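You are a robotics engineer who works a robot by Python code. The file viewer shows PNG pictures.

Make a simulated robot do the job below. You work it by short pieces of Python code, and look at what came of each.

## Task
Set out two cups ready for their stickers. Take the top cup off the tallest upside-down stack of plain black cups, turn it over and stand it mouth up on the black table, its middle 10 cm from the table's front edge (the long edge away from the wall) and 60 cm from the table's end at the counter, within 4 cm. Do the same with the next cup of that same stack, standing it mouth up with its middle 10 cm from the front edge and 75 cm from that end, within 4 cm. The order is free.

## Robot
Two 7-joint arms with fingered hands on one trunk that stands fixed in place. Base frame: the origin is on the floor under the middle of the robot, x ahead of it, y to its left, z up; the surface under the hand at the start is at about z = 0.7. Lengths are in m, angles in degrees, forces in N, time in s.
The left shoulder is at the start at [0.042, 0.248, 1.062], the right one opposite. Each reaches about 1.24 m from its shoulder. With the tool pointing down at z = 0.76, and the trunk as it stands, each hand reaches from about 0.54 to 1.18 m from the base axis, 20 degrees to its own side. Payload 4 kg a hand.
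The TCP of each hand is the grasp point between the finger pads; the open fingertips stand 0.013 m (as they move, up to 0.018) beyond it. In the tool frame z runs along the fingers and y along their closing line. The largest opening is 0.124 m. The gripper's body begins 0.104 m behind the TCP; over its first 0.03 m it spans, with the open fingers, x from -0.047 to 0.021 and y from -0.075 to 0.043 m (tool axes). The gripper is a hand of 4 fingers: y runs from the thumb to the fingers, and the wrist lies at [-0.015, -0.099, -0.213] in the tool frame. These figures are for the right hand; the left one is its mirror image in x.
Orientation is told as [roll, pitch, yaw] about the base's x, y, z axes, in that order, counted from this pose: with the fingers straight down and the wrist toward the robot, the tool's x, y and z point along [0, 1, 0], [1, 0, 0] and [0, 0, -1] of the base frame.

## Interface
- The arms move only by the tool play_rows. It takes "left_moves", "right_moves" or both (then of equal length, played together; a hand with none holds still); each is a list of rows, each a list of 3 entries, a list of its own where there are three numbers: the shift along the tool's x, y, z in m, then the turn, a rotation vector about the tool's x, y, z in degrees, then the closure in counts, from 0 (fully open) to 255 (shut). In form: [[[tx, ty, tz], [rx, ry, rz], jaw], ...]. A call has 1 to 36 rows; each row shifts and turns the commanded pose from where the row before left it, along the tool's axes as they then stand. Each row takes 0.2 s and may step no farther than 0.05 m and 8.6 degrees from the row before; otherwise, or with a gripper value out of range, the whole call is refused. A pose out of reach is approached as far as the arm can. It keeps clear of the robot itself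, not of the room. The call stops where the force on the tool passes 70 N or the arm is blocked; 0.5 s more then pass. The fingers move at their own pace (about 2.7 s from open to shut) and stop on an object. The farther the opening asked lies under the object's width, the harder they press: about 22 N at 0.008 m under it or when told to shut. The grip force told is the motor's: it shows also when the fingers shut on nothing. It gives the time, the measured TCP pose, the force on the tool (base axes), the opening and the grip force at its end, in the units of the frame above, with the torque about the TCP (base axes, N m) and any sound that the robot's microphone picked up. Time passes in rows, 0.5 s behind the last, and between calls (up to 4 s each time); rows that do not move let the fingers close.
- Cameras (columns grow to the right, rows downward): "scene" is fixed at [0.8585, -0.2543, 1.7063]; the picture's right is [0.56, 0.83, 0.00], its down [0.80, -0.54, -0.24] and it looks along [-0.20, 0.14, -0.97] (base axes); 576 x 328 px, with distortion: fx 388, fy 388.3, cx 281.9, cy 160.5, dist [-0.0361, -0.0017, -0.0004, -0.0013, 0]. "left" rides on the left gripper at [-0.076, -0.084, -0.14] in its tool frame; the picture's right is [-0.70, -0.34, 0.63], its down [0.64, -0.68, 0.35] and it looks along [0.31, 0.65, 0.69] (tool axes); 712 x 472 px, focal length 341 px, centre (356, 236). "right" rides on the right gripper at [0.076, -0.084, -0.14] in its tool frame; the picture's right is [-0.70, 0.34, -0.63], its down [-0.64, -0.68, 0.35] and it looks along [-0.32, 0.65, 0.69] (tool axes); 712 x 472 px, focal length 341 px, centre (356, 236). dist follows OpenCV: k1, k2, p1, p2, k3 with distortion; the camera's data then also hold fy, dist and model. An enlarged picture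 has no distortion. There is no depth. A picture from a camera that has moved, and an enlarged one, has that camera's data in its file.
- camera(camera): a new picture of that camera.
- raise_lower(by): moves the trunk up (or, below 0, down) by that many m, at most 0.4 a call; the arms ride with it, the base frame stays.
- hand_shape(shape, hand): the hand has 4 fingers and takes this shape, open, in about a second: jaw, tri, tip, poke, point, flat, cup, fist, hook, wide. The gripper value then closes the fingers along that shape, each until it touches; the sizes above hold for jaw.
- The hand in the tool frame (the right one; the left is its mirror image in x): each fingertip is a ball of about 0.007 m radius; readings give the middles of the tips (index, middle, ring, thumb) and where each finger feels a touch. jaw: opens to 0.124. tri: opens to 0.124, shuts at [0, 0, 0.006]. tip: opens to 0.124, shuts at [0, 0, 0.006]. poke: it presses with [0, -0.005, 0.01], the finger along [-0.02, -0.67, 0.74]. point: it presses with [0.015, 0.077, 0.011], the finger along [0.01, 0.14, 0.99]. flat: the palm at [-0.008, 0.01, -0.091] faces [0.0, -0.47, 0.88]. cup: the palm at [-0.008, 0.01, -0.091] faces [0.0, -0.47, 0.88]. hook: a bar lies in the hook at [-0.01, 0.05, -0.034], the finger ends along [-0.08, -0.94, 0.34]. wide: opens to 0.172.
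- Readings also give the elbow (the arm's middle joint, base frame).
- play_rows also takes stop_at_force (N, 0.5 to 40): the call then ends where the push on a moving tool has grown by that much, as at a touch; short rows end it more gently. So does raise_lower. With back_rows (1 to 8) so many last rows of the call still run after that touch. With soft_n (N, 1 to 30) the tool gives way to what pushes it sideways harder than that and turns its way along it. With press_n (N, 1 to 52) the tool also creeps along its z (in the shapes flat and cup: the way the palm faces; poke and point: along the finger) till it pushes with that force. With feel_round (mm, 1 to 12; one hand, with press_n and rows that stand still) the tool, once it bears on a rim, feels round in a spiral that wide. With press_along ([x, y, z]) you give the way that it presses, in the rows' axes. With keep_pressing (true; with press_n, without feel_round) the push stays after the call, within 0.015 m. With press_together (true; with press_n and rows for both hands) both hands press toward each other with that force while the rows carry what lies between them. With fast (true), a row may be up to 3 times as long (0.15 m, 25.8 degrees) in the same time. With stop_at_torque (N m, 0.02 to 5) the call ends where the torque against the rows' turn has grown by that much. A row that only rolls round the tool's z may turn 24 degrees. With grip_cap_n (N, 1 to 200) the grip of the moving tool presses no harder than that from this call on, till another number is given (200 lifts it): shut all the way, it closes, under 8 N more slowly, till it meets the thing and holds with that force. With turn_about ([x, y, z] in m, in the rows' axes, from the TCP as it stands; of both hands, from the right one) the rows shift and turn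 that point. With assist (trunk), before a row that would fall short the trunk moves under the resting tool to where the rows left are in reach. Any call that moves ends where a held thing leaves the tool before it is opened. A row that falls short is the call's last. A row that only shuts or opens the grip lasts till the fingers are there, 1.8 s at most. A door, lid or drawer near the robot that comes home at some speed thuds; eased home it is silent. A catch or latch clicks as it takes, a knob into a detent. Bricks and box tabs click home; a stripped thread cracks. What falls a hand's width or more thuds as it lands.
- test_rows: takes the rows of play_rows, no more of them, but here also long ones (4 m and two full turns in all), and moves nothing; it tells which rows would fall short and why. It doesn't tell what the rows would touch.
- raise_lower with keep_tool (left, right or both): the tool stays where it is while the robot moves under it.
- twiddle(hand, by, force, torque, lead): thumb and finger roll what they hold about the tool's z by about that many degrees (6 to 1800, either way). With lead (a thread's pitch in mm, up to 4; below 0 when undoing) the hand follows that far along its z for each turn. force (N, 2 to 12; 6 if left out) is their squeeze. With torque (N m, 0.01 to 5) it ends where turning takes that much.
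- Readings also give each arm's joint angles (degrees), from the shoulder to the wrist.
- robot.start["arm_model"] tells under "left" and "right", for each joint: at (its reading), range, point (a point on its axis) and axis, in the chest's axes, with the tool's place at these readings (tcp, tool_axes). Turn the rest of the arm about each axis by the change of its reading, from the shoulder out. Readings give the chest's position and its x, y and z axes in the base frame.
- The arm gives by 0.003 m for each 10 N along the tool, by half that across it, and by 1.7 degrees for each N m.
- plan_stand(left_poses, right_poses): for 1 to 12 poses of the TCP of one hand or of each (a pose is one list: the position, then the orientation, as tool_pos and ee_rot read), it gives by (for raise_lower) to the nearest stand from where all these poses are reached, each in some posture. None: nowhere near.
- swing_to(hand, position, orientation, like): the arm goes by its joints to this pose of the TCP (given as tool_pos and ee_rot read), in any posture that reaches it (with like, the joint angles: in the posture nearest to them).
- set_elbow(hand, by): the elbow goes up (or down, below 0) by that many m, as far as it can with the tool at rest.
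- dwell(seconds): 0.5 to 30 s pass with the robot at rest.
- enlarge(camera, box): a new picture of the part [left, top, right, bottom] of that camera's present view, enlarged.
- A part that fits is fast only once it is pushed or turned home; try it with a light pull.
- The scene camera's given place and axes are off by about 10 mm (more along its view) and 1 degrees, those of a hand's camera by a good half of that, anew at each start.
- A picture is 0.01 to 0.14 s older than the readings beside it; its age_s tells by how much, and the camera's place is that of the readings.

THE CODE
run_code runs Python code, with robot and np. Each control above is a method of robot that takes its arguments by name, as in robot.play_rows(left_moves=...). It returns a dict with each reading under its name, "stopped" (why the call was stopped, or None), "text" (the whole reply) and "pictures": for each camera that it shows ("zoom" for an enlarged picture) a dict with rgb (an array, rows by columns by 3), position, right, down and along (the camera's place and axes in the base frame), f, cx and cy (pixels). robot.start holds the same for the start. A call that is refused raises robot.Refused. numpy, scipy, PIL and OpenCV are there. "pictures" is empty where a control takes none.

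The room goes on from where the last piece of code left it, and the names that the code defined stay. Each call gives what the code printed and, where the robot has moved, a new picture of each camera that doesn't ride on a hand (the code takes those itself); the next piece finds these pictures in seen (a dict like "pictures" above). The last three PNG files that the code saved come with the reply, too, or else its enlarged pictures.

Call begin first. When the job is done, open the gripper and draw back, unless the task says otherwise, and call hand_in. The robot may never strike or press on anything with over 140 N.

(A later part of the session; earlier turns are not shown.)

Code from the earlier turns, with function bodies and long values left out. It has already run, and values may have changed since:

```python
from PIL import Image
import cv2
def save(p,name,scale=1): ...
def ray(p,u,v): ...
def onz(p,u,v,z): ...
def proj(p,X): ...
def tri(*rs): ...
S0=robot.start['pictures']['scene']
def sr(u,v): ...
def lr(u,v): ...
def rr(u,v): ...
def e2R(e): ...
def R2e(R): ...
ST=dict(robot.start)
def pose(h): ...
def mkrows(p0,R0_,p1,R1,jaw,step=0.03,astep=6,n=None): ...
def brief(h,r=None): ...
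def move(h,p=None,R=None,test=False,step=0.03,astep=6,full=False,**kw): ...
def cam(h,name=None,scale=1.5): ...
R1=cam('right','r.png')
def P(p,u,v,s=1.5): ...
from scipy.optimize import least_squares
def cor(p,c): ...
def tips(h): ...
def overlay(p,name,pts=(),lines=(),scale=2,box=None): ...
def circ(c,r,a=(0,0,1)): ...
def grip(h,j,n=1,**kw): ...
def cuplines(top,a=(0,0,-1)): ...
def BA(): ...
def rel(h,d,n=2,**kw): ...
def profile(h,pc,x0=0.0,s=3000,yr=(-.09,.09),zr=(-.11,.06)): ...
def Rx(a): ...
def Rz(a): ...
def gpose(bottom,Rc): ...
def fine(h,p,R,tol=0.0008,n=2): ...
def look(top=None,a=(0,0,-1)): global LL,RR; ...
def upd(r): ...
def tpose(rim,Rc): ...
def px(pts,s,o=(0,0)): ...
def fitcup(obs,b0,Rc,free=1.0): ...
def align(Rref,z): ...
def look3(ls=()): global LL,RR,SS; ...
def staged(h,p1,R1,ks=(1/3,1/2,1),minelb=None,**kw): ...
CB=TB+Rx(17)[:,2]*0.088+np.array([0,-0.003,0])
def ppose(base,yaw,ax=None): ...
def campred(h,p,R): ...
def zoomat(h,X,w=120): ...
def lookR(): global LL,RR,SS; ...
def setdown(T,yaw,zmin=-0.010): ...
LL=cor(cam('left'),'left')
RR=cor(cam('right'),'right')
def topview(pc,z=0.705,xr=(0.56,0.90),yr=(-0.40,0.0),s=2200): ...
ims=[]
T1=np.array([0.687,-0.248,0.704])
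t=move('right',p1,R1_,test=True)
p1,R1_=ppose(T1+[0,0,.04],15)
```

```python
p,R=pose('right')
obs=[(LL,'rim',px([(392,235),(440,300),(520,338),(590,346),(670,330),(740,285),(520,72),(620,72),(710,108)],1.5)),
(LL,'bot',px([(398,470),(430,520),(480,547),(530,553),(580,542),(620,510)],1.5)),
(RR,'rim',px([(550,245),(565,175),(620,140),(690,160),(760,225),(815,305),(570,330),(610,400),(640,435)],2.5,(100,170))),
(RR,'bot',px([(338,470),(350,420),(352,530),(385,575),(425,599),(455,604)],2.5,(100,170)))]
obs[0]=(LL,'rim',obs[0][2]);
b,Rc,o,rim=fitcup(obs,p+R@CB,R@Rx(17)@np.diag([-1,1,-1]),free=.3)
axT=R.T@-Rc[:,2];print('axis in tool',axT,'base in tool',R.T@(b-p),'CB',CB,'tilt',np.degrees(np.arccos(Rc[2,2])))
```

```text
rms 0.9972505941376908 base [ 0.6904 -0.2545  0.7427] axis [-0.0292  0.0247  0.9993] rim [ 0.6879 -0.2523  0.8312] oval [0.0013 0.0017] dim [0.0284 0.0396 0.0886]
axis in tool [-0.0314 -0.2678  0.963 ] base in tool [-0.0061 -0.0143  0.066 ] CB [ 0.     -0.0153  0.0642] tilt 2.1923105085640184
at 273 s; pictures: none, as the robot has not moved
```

```python
CB=np.array([-0.005,-0.0145,0.065])
_pp=ppose
def ppose(base,yaw,ax=None): return _pp(base,yaw,axT)
setdown(T1,15)
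lookR()
```

```text
right stop: None pos [0.6831, -0.248, 0.7781] rot [1.4, -15.7, 14.5] F [0.2, 0.5, 0.2] T [0.01, -0.01, 0.0] w 0.0812 gf 2.5 q [38.7, 51.0, -31.0, 127.8, 34.6, -69.9, 37.7] elb [0.2386, -0.6399, 0.7859]
f0 0.21
base z 0.7107 [0.03, 0.14, -0.19] 0.0812 [[0.0071, 0.0444, -0.0034], [-0.0083, 0.0412, 0.003], None, [0.0029, -0.0256, -0.0287]]
base z 0.7102 [0.0, -0.12, 0.03] 0.0812 [[0.0072, 0.044, -0.0038], [-0.0082, 0.041, 0.0036], None, [0.0031, -0.0249, -0.0284]]
base z 0.7091 [0.1, -0.3, 0.15] 0.0812 [[0.0072, 0.0437, -0.0042], [-0.0088, 0.0408, 0.0027], None, [0.0028, -0.0243, -0.0285]]
base z 0.7071 [0.22, -0.11, 0.07] 0.0812 [[0.0068, 0.0436, -0.0036], [-0.0083, 0.0407, 0.0035], None, [0.0026, -0.0248, -0.0303]]
base z 0.7051 [-0.04, 0.01, 0.19] 0.0812 [[0.0064, 0.0437, -0.0042], [-0.0086, 0.0406, 0.0035], None, [0.0037, -0.0252, -0.0295]]
base z 0.7042 [0.21, -0.08, 0.51] 0.0811 [[0.0076, 0.0439, -0.0044], [-0.0079, 0.0413, 0.0026], None, [0.0038, -0.0251, -0.0307]]
base z 0.7006 [0.28, -0.1, -0.32] 0.0797 [[0.0069, 0.0441, -0.0047], [-0.0077, 0.0403, 0.0025], None, [0.0029, -0.0248, -0.0317]]
base z 0.7006 [0.35, -0.11, 0.75] 0.0797 [None, [-0.0085, 0.0404, 0.003], None, [0.003, -0.0238, -0.0334]]
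touch
base [ 0.6878 -0.2496  0.7006] [ 0.0279 -0.0169  0.9995]
at 288 s; pictures: scene, a.png, b.png
```

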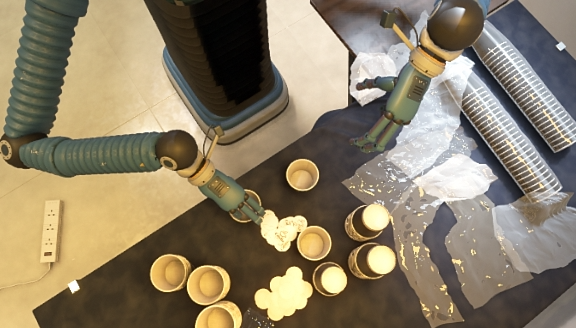

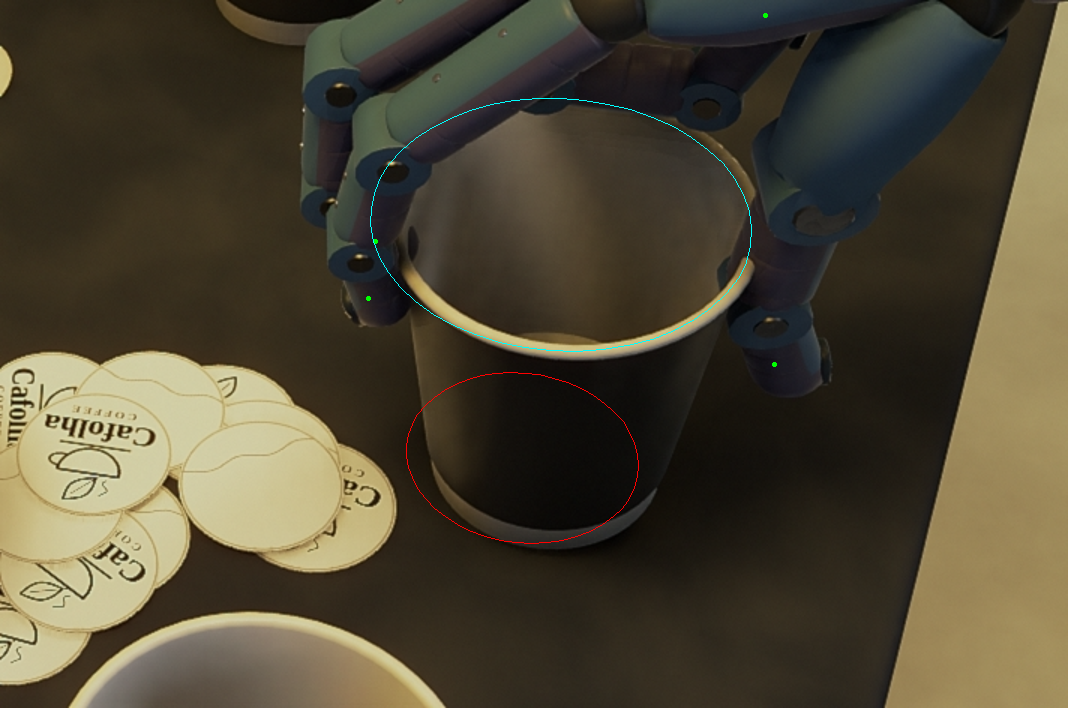

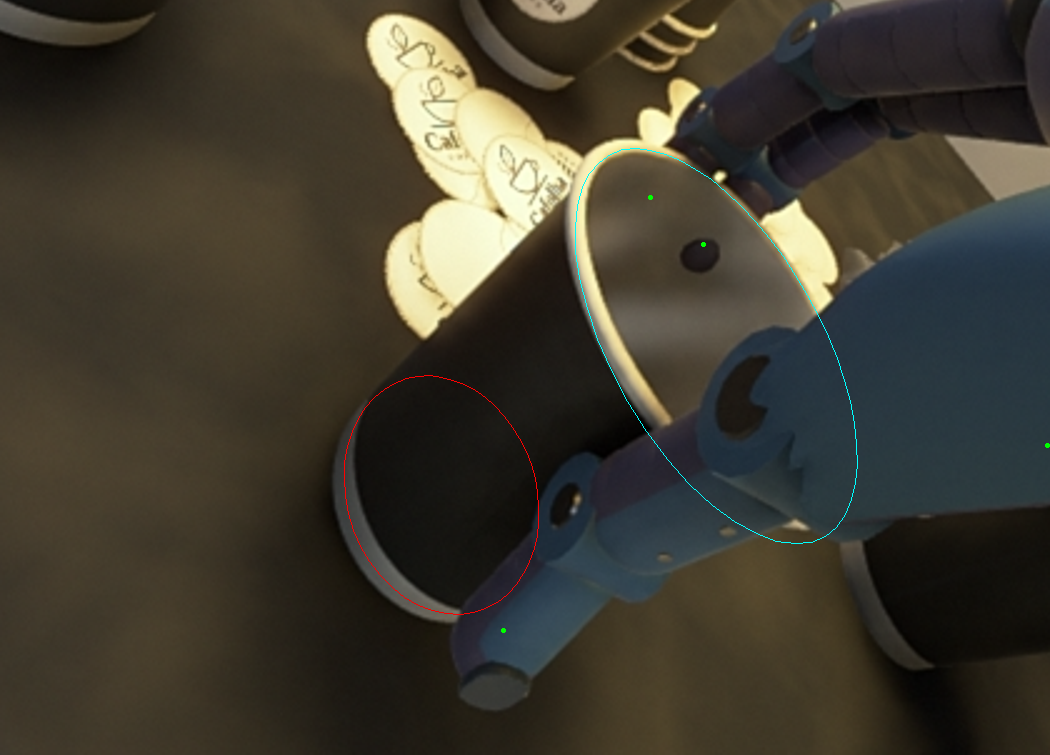

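```python
grip('right',70,3);print(ST['right_gripper_width'],ST.get('right_touch'))
grip('right',15);grip('right',15,2);print(ST['right_gripper_width'],ST.get('right_touch'))
r=rel('right',[0,0,0.03],4,stop_at_force=3);print(ST.get('right_touch'))
r=rel('right',[0,0,0.11],6)
ls=cuplines([0.684,-0.248,0.705],(0,0,1))+cuplines([0.700,-0.086,0.705],(0,0,1))
LL=zoomat('left',[0.69,-0.2,0.75],120);RR=cor(cam('right'),'right')
overlay(LL,'a.png',[],ls,1.5);overlay(RR,'b.png',[],ls,1.5)
```

```text
0.0899 None
0.1139 None
right stop: None pos [0.6825, -0.2476, 0.7972] rot [1.4, -15.7, 14.5] F [-0.2, 0.3, 0.3] T [-0.01, 0.03, 0.04] w 0.1139 gf 0.0 q [40.2, 51.2, -30.9, 128.1, 35.9, -71.2, 37.9] elb [0.2482, -0.6403, 0.7918]
None
right stop: None pos [0.6826, -0.2481, 0.9056] rot [1.4, -15.7, 14.5] F [0.1, -0.2, 0.1] T [-0.02, 0.02, -0.03] w 0.1139 gf 0.1 q [50.8, 50.2, -28.5, 129.1, 44.6, -81.3, 37.4] elb [0.3, -0.6349, 0.8336]
at 295 s; pictures: scene, a.png, b.png
```

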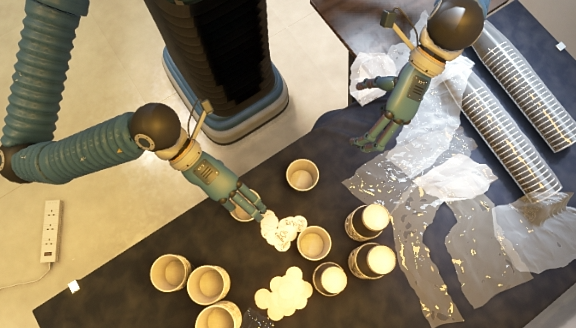

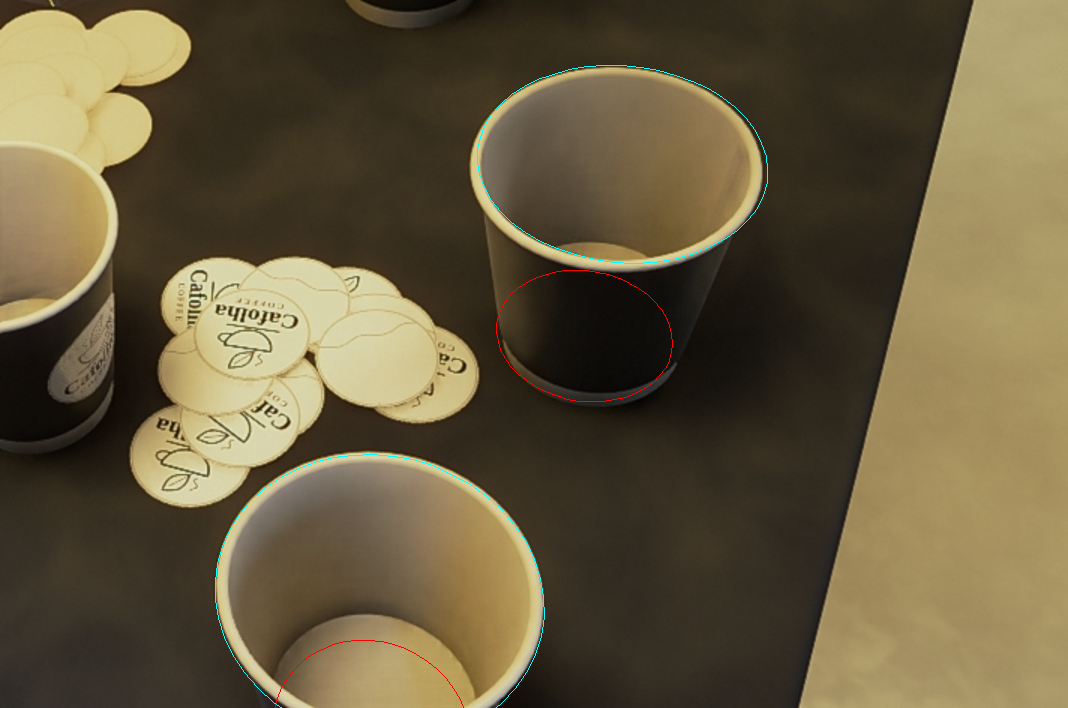

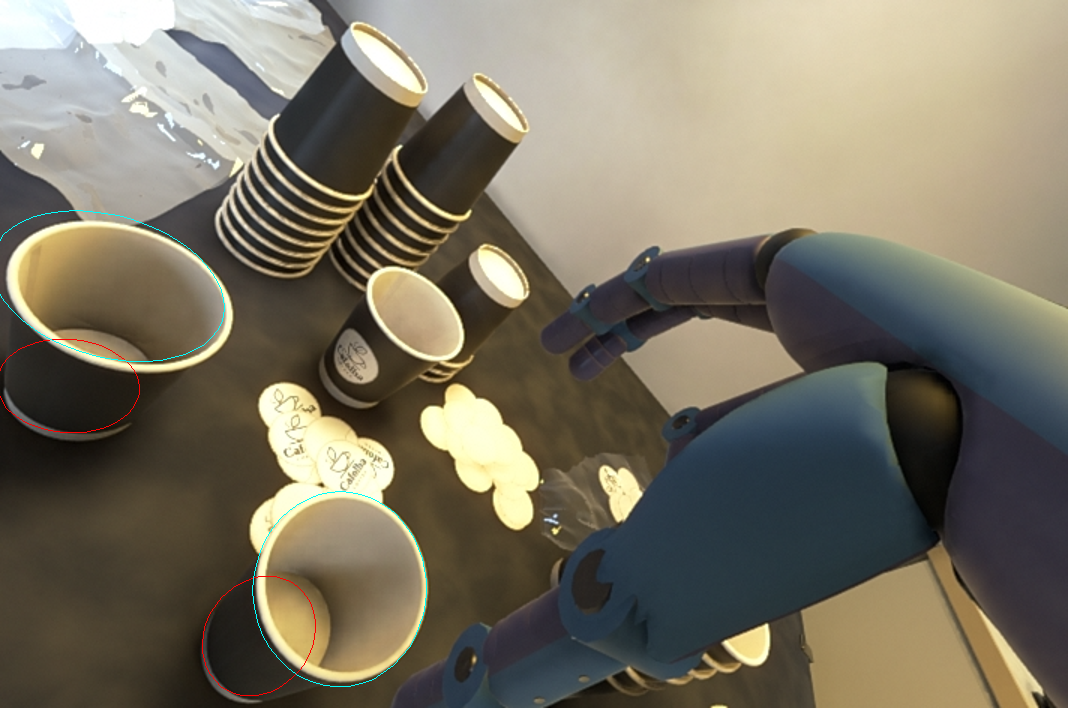

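```python
move('right',[0.66,-0.30,1.06],e2R([0,-10,30]))
upd(robot.dwell(seconds=3))
LL=zoomat('left',[0.685,-0.248,0.75],70);overlay(LL,'b.png',[],ls,1.5)
move('left',[0.74,0.20,1.08],e2R([-15,0,-25]))
grip('left',0);grip('right',0)
upd(robot.dwell(seconds=2))
RRf=cor(cam('right'),'right');overlay(RRf,'c.png',[],ls,1.5)
S1=cam('scene');Sc=cor(S1,'scene')
overlay(Sc,'a.png',[],ls+[(np.array([[0.599,y,.704] for y in np.linspace(-.838,.1,30)]),'lime'),(np.array([[x,-.838,.704] for x in np.linspace(.599,.7,5)]),'lime')],2.5)
```

```text
right stop: None pos [0.6596, -0.2998, 1.0596] rot [-0.1, -10.1, 29.8] F [-0.3, -0.1, 0.5] T [0.0, -0.02, 0.01] w 0.1139 gf 0.0 q [66.7, 52.8, -23.0, 121.4, 73.0, -90.4, 20.3] elb [0.3367, -0.6538, 0.922]
left stop: None pos [0.7405, 0.2015, 1.0803] rot [-15.1, 0.0, -25.3] F [0.3, -0.5, -0.8] T [-0.02, -0.02, 0.0] w 0.1045 gf 0.0 q [100.2, 52.5, -67.5, 104.4, 91.2, -73.5, 32.9] elb [0.3803, 0.6386, 1.0947]
at 307 s; pictures: scene, b.png, c.png, a.png
```

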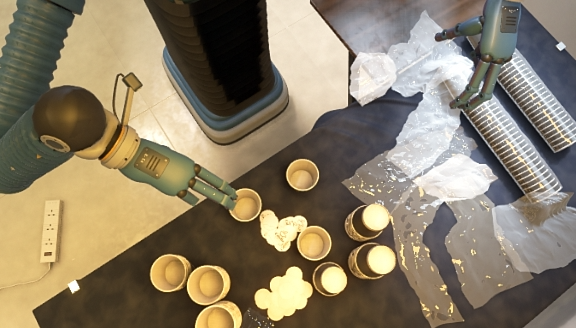

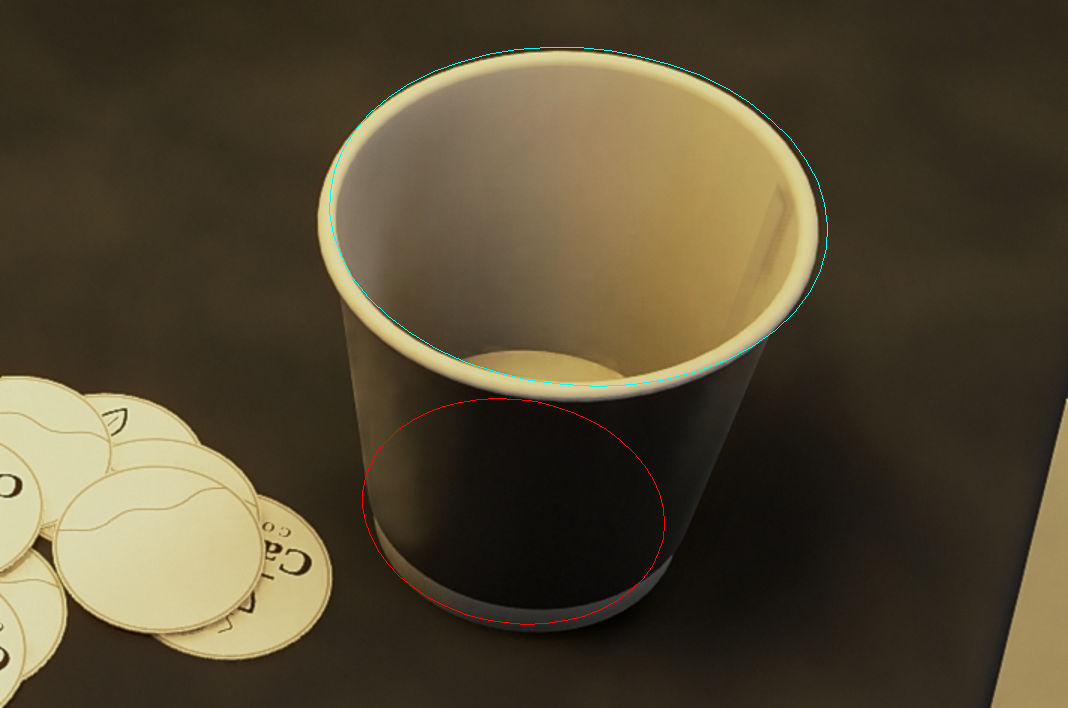

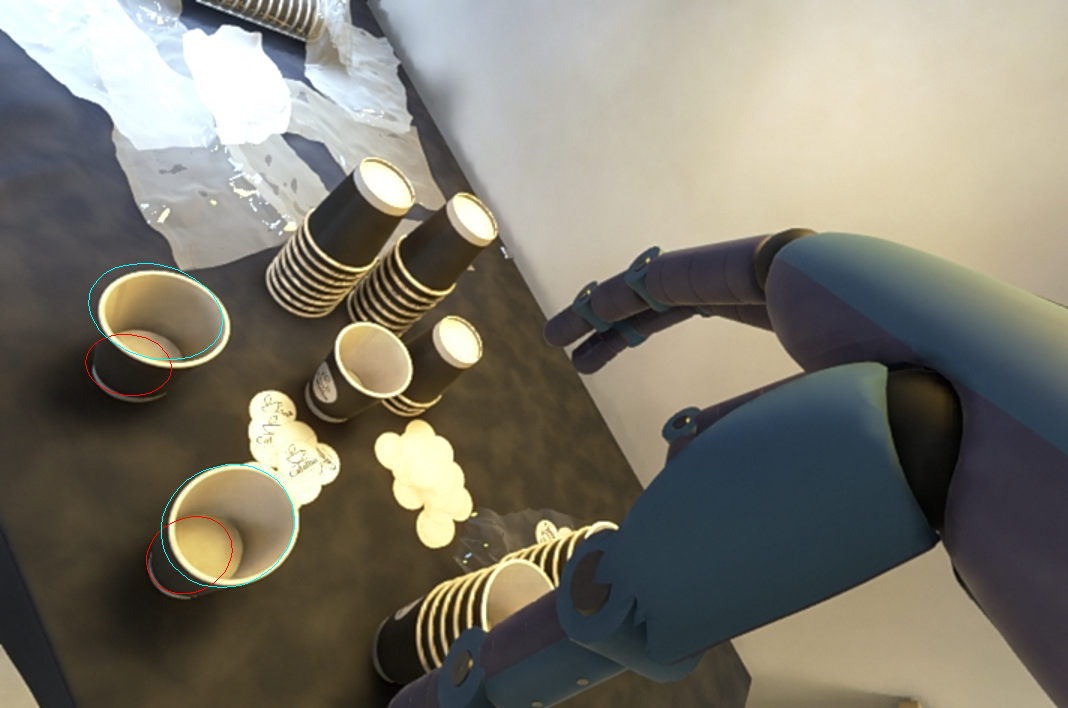

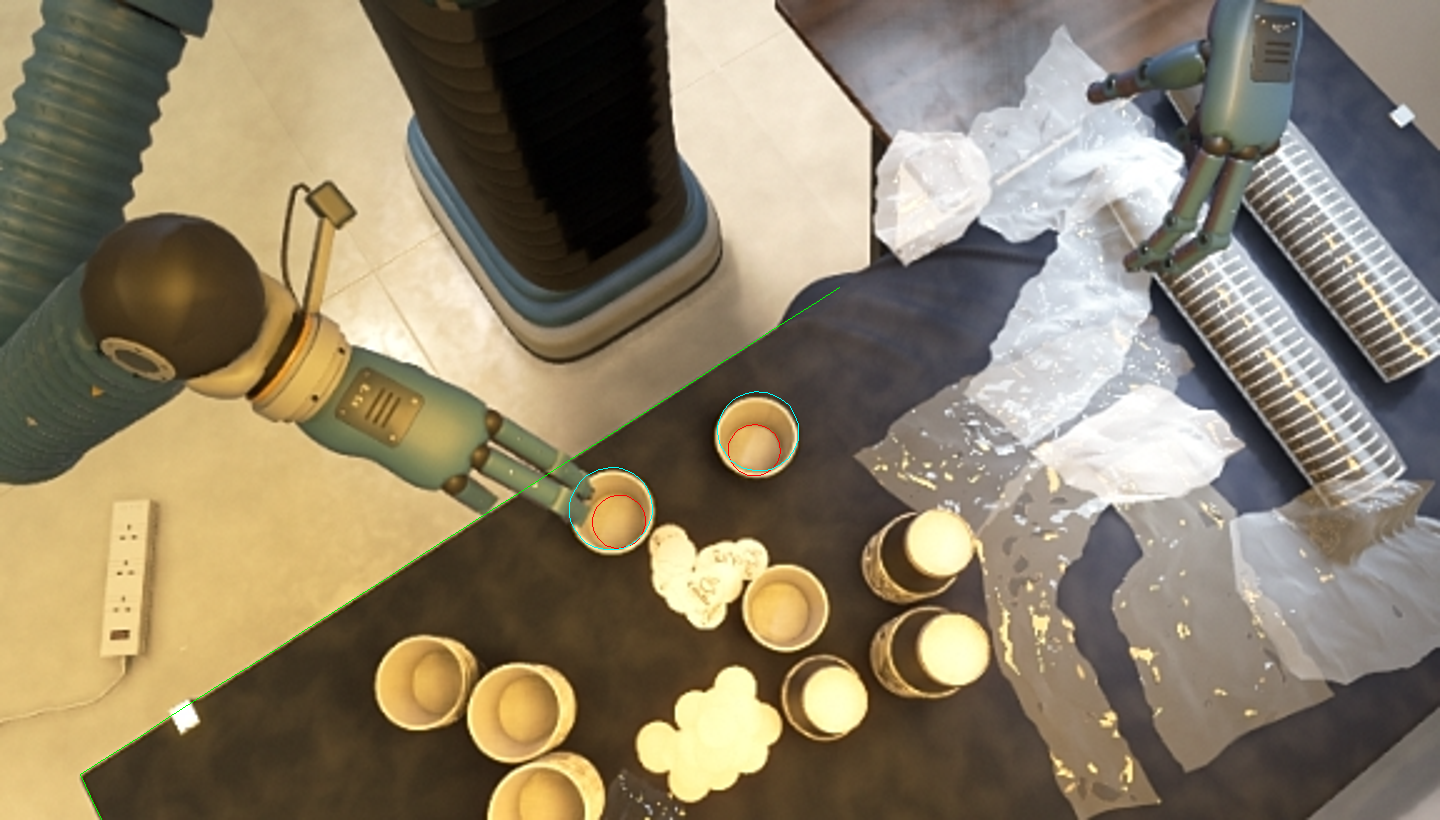

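```python
for pp,e in(([.68,.06,.88],[-60,0,-30]),([.66,.06,.88],[-55,10,-45]),([.66,.06,.88],[-70,0,-40])):
    c=campred('left',np.array(pp),e2R(e));print(c['position'],proj(c,np.array([[.7,-.088,.705],[.7,-.088,.79],[.69,-.245,.705],[.69,-.245,.79]])).ravel())
Za=zoomat('right',[0.685,-0.248,0.75],55);Zb=zoomat('right',[0.70,-0.087,0.75],55)
save(Za,'a.png',1.5);save(Zb,'b.png',1.5)
Zs=cor(robot.enlarge(camera='scene',box=[215,145,335,235])['pictures']['zoom'],'scene');save(Zs,'c.png',2)
```

```text
[0.6489 0.1741 1.0158] [382.1504 325.9094 410.8383 277.9235 446.1771 272.796  475.4885 230.0733]
[0.6693 0.1513 1.035 ] [347.6357 263.5746 368.7272 218.3377 401.3209 196.1354 425.4409 151.3331]
[0.6635 0.1949 0.9993] [320.9525 313.9421 352.8565 264.5996 377.2357 262.7826 405.8688 221.8706]
at 307 s; pictures: a.png, b.png, c.png
```

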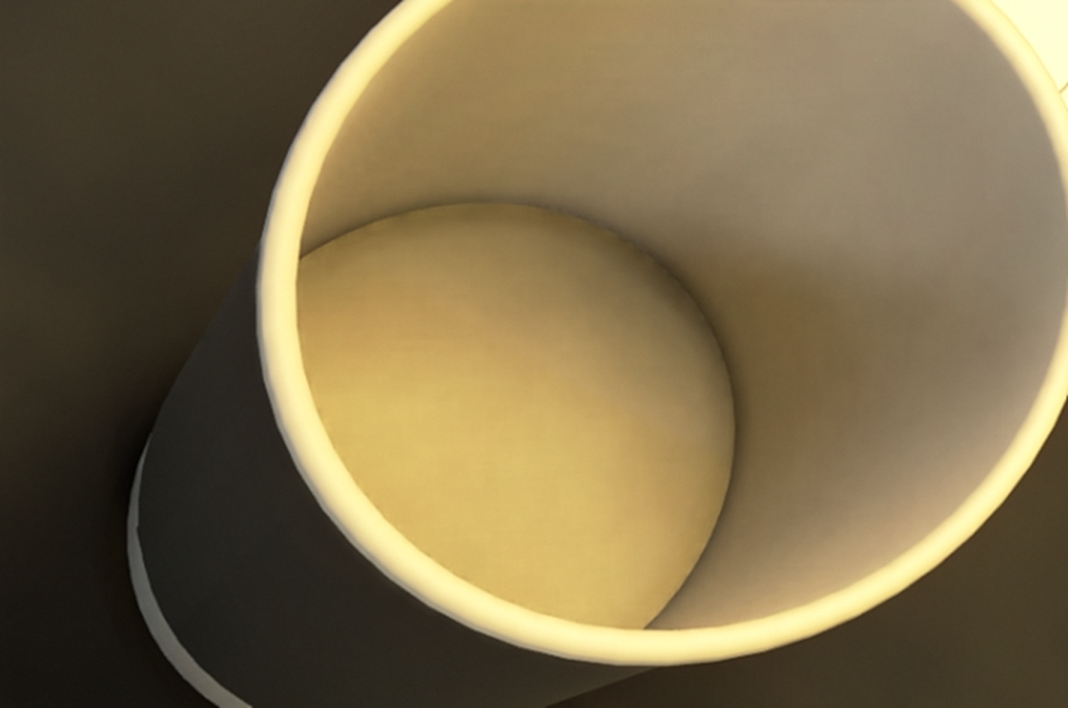

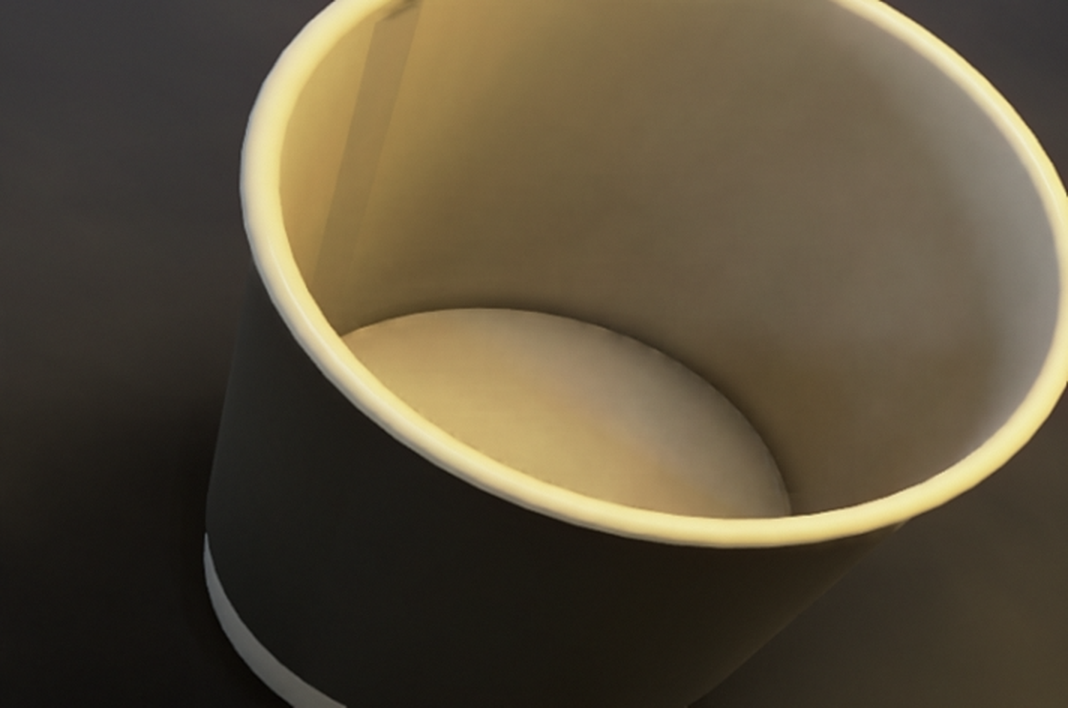

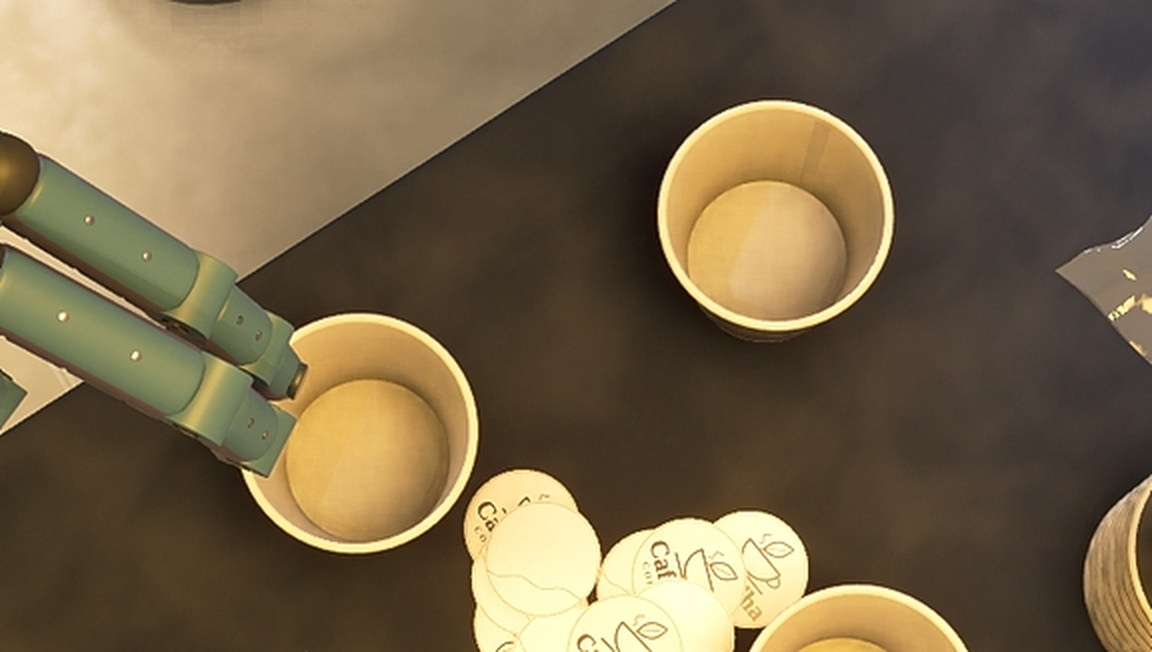

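```python
for n,r_,f_ in(('60cm',(359,433),(367,460)),('75cm',(775,218),(767,259))):
    a=onz(Zs,r_[0]/2,r_[1]/2,0.792);b=onz(Zs,f_[0]/2,f_[1]/2,0.711);print(n,a,b,'lean',np.degrees(np.arctan(np.linalg.norm((a-b)[:2])/0.081)),a-b)
Sc=cor(S1,'scene');c=onz(Sc,81/2.5-.3,776/2.5-.3,.704);e=onz(Sc,770/2.5-.3,332/2.5-.3,.704);u=(e-c)/np.linalg.norm(e-c);v=np.cross(u,[0,0,1])
print('corner',c,'edge dir',u)
for n,r_ in(('60cm',(359,433)),('75cm',(775,218))):
    a=onz(Zs,r_[0]/2,r_[1]/2,0.792);print(n,'from end %.3f from front %.3f'%((a-c)@u,(a-c)@v))
move('right',[0.60,-0.43,1.07],e2R([0,0,10]))
S2=cam('scene','a.png',2.5)
Zs2=robot.enlarge(camera='scene',box=[215,145,405,305])['pictures']['zoom'];save(Zs2,'c.png',2)
```

```text
60cm [ 0.6888 -0.2482  0.792 ] [ 0.6839 -0.2508  0.711 ] lean 3.9308428994788067 [0.0049 0.0026 0.081 ]
75cm [ 0.7055 -0.0914  0.792 ] [ 0.7033 -0.0887  0.711 ] lean 2.4463946464392317 [ 0.0022 -0.0026  0.081 ]
corner [ 0.6006 -0.8382  0.704 ] edge dir [-0.0019  1.      0.    ]
60cm from end 0.590 from front 0.089
75cm from end 0.747 from front 0.106
right stop: None pos [0.6009, -0.4326, 1.0704] rot [0.3, 0.1, 10.2] F [0.6, 0.6, 0.3] T [-0.01, 0.0, 0.03] w 0.1239 gf 0.0 q [65.5, 65.9, -18.5, 121.2, 77.0, -100.2, 29.9] elb [0.2466, -0.7172, 0.9685]
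at 309 s; pictures: scene, a.png, c.png
```

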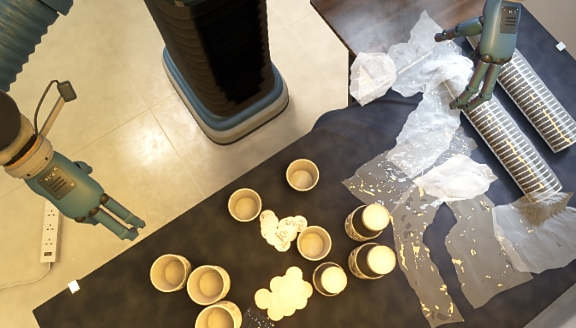

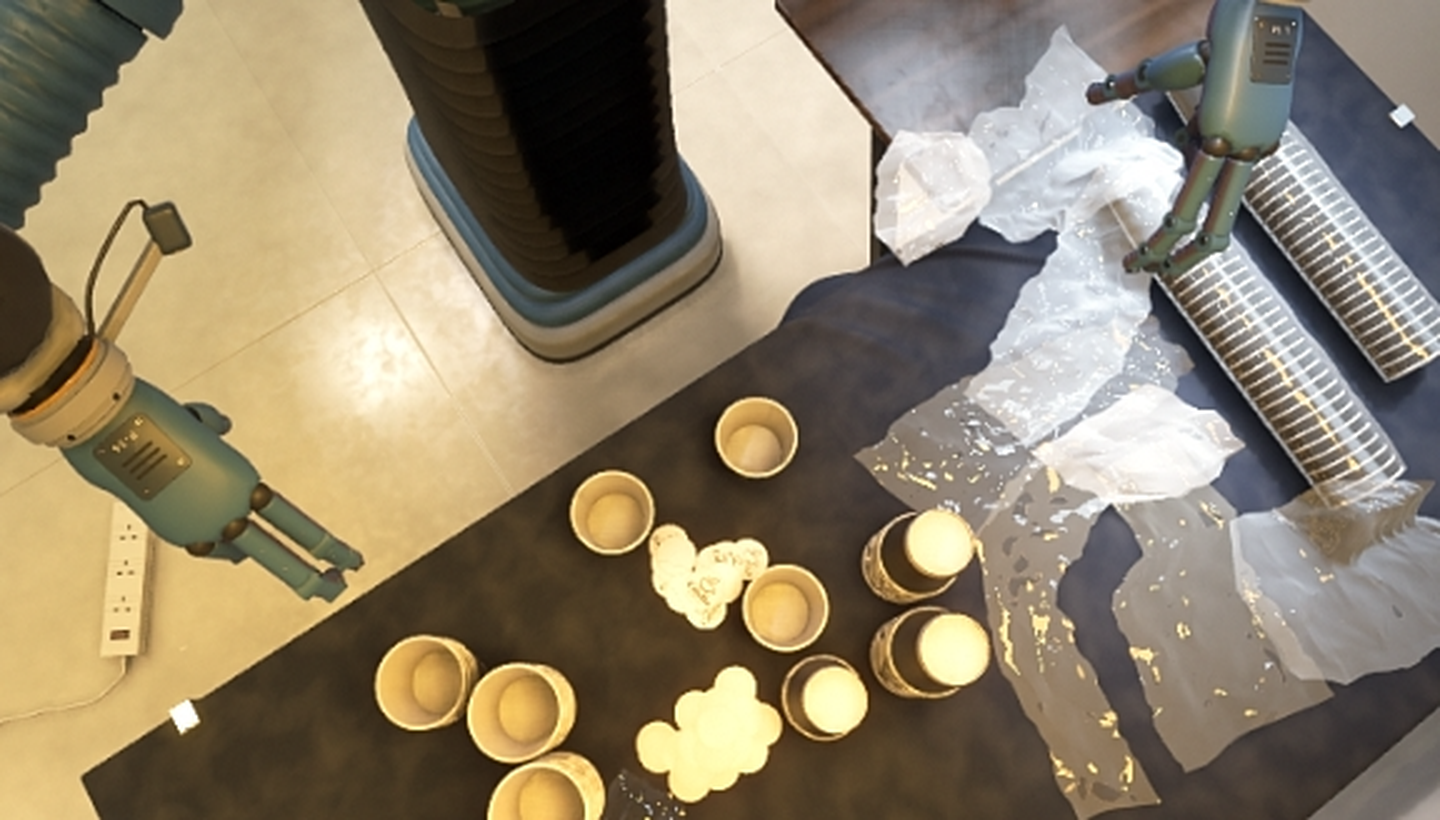

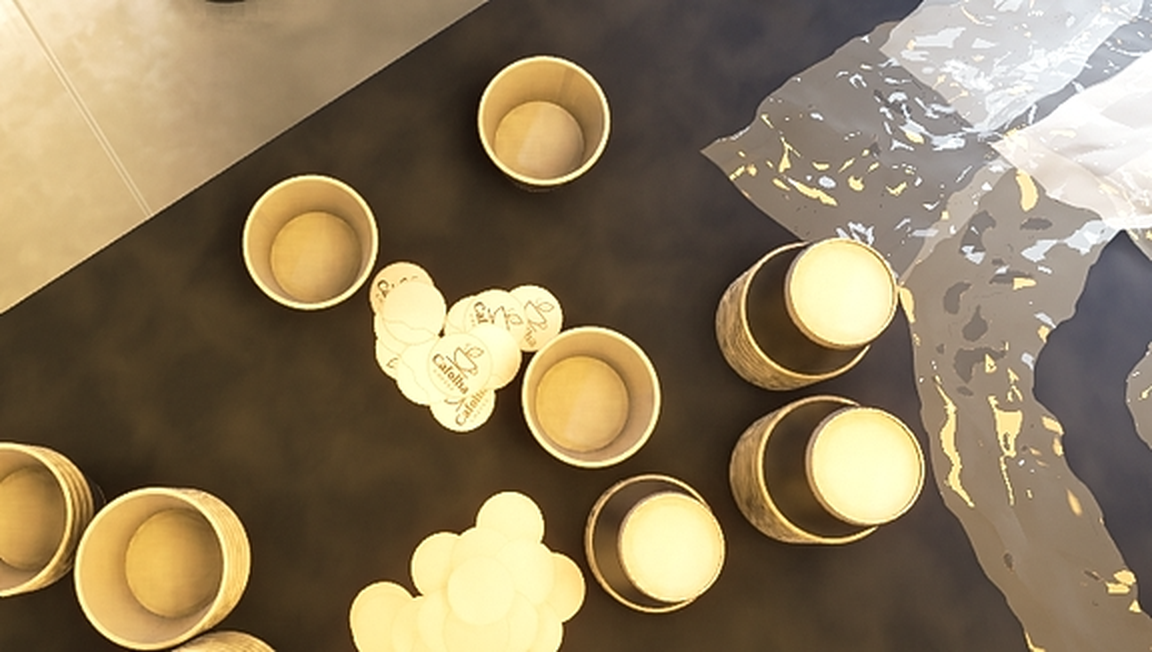

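```python
Zc=cor(Zs2,'scene')
for zf in(0.711,0.716):
  for n,r_,f_ in(('60cm',(311,242),(316,256.5)),('75cm',(544,121),(539,143.5)),('ref',(591.5,396),(582,404))):
    a=onz(Zc,r_[0]/2,r_[1]/2,0.792);b=onz(Zc,f_[0]/2,f_[1]/2,zf);print(zf,n,a,a-b)
upd(robot.dwell(seconds=5))
Zs3=robot.enlarge(camera='scene',box=[215,145,405,305])['pictures']['zoom']
d=np.abs(cv2.GaussianBlur(Zs3['rgb'].astype(np.float32),(5,5),0)-cv2.GaussianBlur(Zs2['rgb'].astype(np.float32),(5,5),0)).mean(2);print(d[20:160,115:310].max())
move('left',[.68,.06,.93],e2R([-55,5,-40]),test=True)
staged('left',[.68,.06,.93],e2R([-55,5,-40]),minelb=0.88)
La=zoomat('left',[0.686,-0.248,0.745],65);overlay(La,'b.png',[],cuplines([0.685,-0.248,0.705],(0,0,1)),1.5)
Lb=zoomat('left',[0.72,-0.16,0.745],130);overlay(Lb,'c.png',[],[],1.5)
```

```text
0.711 60cm [ 0.6888 -0.2484  0.792 ] [0.005  0.0022 0.081 ]
0.711 75cm [ 0.7052 -0.0909  0.792 ] [ 0.0027 -0.0025  0.081 ]
0.711 ref [ 0.8556 -0.161   0.792 ] [-0.0004  0.      0.081 ]
0.716 60cm [ 0.6888 -0.2484  0.792 ] [0.0042 0.0022 0.076 ]
0.716 75cm [ 0.7052 -0.0909  0.792 ] [ 0.0019 -0.0017  0.076 ]
0.716 ref [ 0.8556 -0.161   0.792 ] [-0.0004  0.0005  0.076 ]
1.4661459
every row is in reach
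left fingertips at the last pose, as now bent (base frame): [[0.73, 0.008, 0.929], [0.736, 0.016, 0.914], [0.72, 0.117, 0.949], [0.629, 0.102, 0.935]]
left stop: None pos [0.7214, 0.1541, 1.0295] rot [-27.9, 2.4, -29.4] F [0.6, -0.1, -0.6] T [0.0, 0.0, 0.01] w 0.1235 gf 0.0 q [93.8, 51.3, -65.1, 104.6, 99.1, -68.4, 33.6] elb [0.3896, 0.6331, 1.0481]
left stop: None pos [0.7, 0.1063, 0.9783] rot [-41.4, 4.6, -34.7] F [-0.2, -0.4, 0.9] T [0.01, 0.02, -0.01] w 0.1235 gf 0.1 q [86.1, 49.3, -63.9, 104.0, 108.0, -62.7, 31.3] elb [0.4, 0.6213, 0.9955]
left stop: None pos [0.6809, 0.0604, 0.9307] rot [-55.1, 4.8, -40.0] F [-0.2, -0.1, 1.8] T [0.02, 0.02, 0.02] w 0.1235 gf 0.0 q [77.6, 46.1, -62.2, 102.6, 116.8, -57.9, 26.5] elb [0.4048, 0.6026, 0.9384]
at 318 s; pictures: scene, b.png, c.png
```

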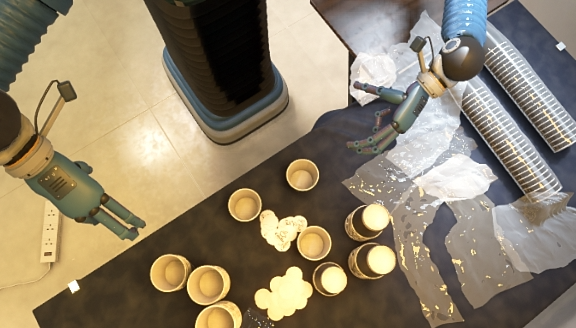

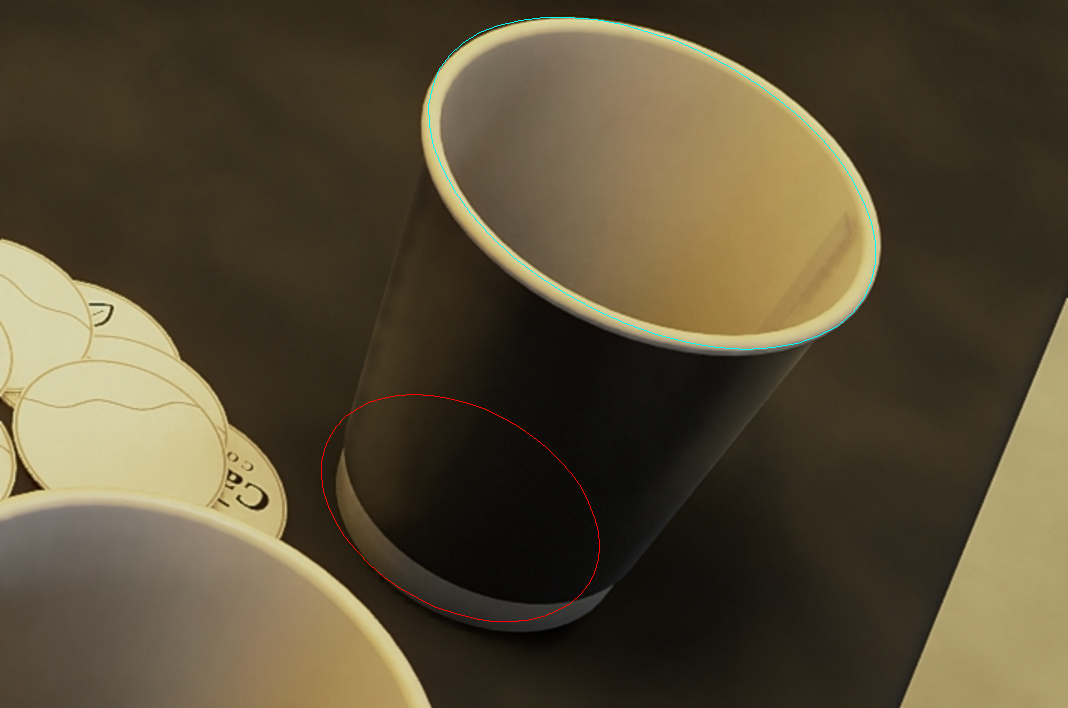

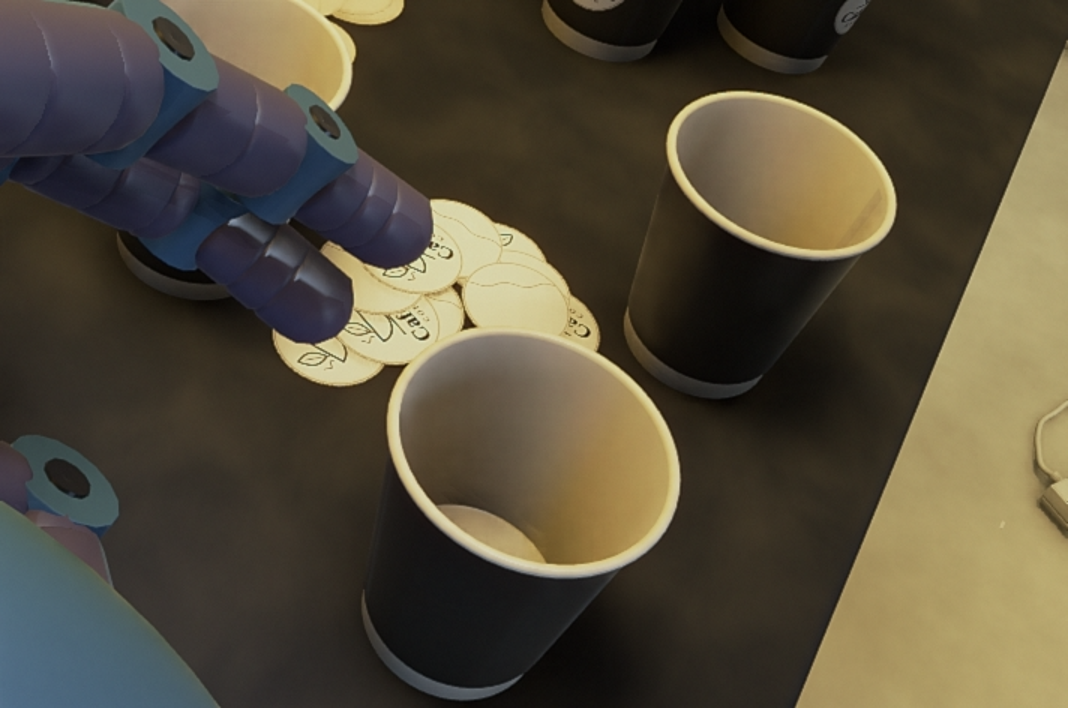

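```python
staged('left',[0.76,0.20,1.08],e2R([-10,0,-15]),minelb=0.88)
upd(robot.dwell(seconds=3));brief('right')
Zs4=robot.enlarge(camera='scene',box=[215,145,405,305])['pictures']['zoom'];save(Zs4,'c.png',2)
d=np.abs(cv2.GaussianBlur(Zs4['rgb'].astype(np.float32),(5,5),0)-cv2.GaussianBlur(Zs2['rgb'].astype(np.float32),(5,5),0)).mean(2);print('change around cups',d[20:160,115:310].max())
```

```text
left stop: None pos [0.7067, 0.1054, 0.9799] rot [-39.9, 5.7, -31.2] F [0.2, 0.1, 0.2] T [-0.05, 0.0, -0.01] w 0.1235 gf 0.2 q [88.1, 49.5, -65.8, 104.4, 105.1, -62.3, 35.5] elb [0.3986, 0.6209, 1.0082]
left stop: None pos [0.733, 0.153, 1.0307] rot [-24.8, 3.8, -22.6] F [0.6, -0.7, 0.0] T [0.01, 0.01, -0.03] w 0.1235 gf 0.1 q [96.4, 50.7, -68.1, 104.8, 93.3, -69.4, 41.0] elb [0.3941, 0.6269, 1.0622]
left stop: None pos [0.7623, 0.1989, 1.0822] rot [-9.8, 0.0, -15.0] F [0.5, 0.3, -0.8] T [-0.04, 0.01, -0.01] w 0.1235 gf 0.1 q [103.8, 50.2, -70.8, 104.3, 81.7, -77.4, 43.2] elb [0.3965, 0.6252, 1.1122]
right stop: None pos [0.6005, -0.4329, 1.0704] rot [0.3, 0.1, 10.2] F [-0.7, -1.4, -0.4] T [0.03, 0.05, 0.0] w 0.1239 gf 0.1 q [64.1, 65.9, -18.0, 121.4, 76.6, -99.9, 29.8] elb [0.2444, -0.7177, 0.9704]
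change around cups 2.0117188
at 327 s; pictures: scene, c.png
```

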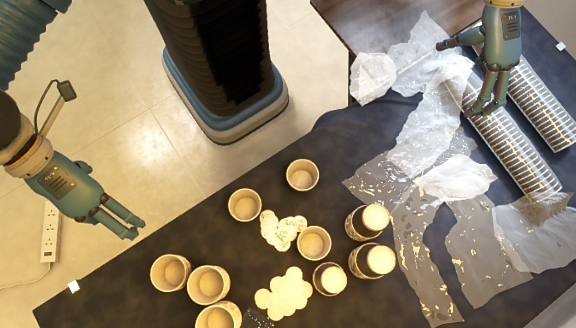

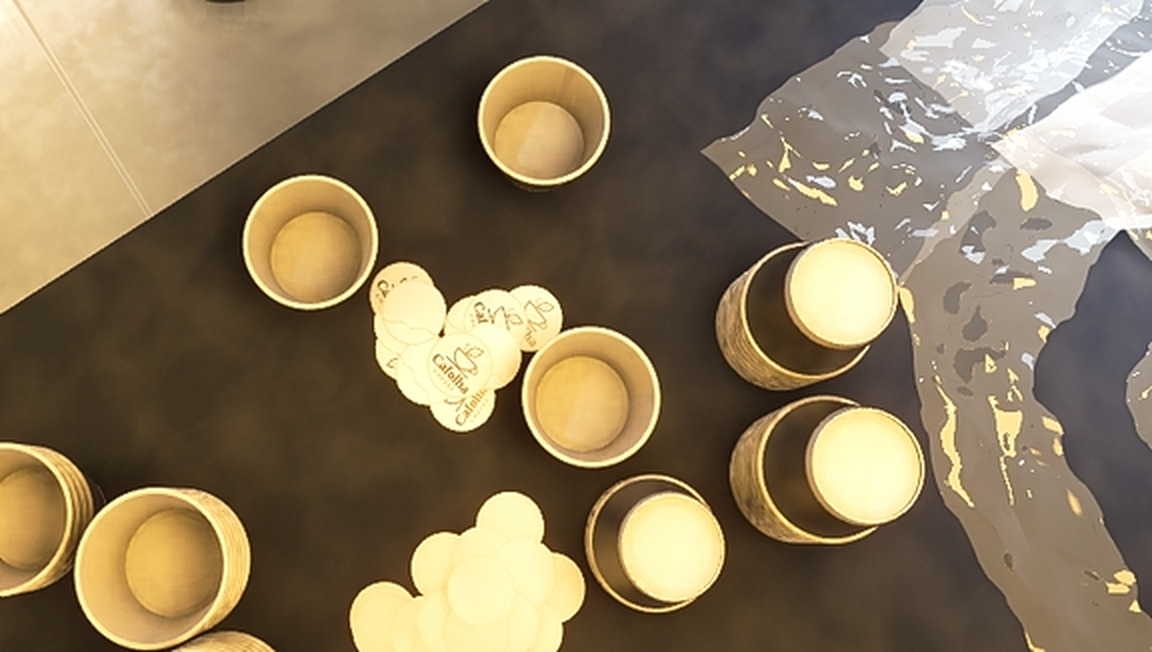

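```python
ppose=_pp
TB=np.array([0,0.0125,-0.0195]);CB=TB+Rx(17)[:,2]*0.088+np.array([0,-0.001,0])
Rc15=e2R([0,0,15])
C1=np.array([0.704,-0.090,0.792])
grip('right',10)
p,R=tpose(C1+[0,0,0.22],Rc15);t=move('right',p,R,test=True);assert 'every row' in t['text']
move('right',p,R)
p,R=tpose(C1+[0,0,0.075],Rc15);move('right',p,R,step=0.015)
def rimfit(pc,c0,show=None,band=0.007):
    g=cv2.GaussianBlur(np.asarray(pc['rgb']).astype(np.float32).mean(2),(3,3),0.7)
    t=np.linspace(0,2*np.pi,72,endpoint=False);rs=np.arange(0.0395-band,0.0395+band,0.0002);E=[]
    for a in t:
        d=np.array([np.cos(a),np.sin(a),0]);q=proj(pc,c0+np.outer(rs,d)).astype(np.float32)
        if q.min()<2 or q[:,0].max()>g.shape[1]-2 or q[:,1].max()>g.shape[0]-2: continue
        v=cv2.remap(g,q[None,:,0],q[None,:,1],cv2.INTER_LINEAR)[0];dv=v[:-6]-v[6:];i=np.argmax(dv)
        if dv[i]>35: E.append(c0+rs[i+3]*d)
    E=np.array(E)
    s=least_squares(lambda x:np.linalg.norm(E[:,:2]-x[:2],axis=1)-x[2],[c0[0],c0[1],.0395],loss='cauchy',f_scale=0.0005)
    c=np.r_[s.x[:2],c0[2]];print('rim',c,'r',s.x[2],'n',len(E))
    if show: overlay(pc,show,[(E,'red')],[(circ(c,s.x[2]),'cyan')],2.5,[100,170,520,472])
    return c
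RR=cor(cam('right'),'right');C1=rimfit(RR,C1,'b.png')
```

```text
every row is in reach
right fingertips at the last pose, as now bent (base frame): [[0.758, -0.065, 1.004], [0.763, -0.081, 1.004], [0.675, -0.121, 1.05], [0.637, -0.106, 0.968]]
right stop: None pos [0.6993, -0.0892, 0.9901] rot [0.0, -16.9, 14.9] F [-0.7, -0.9, 0.0] T [-0.01, -0.01, 0.02] w 0.1152 gf 0.1 q [70.1, 33.7, -42.7, 125.4, 38.3, -95.2, 46.4] elb [0.4468, -0.5145, 0.8745]
right stop: None pos [0.6973, -0.0936, 0.8447] rot [-0.1, -17.0, 14.9] F [0.6, -0.6, -0.3] T [-0.01, -0.01, -0.02] w 0.1152 gf 0.0 q [57.5, 37.8, -47.9, 126.8, 27.4, -83.9, 47.9] elb [0.3793, -0.5447, 0.8046]
rim [ 0.7013 -0.0886  0.792 ] r 0.03983561400179276 n 69
at 334 s; pictures: scene, b.png
```

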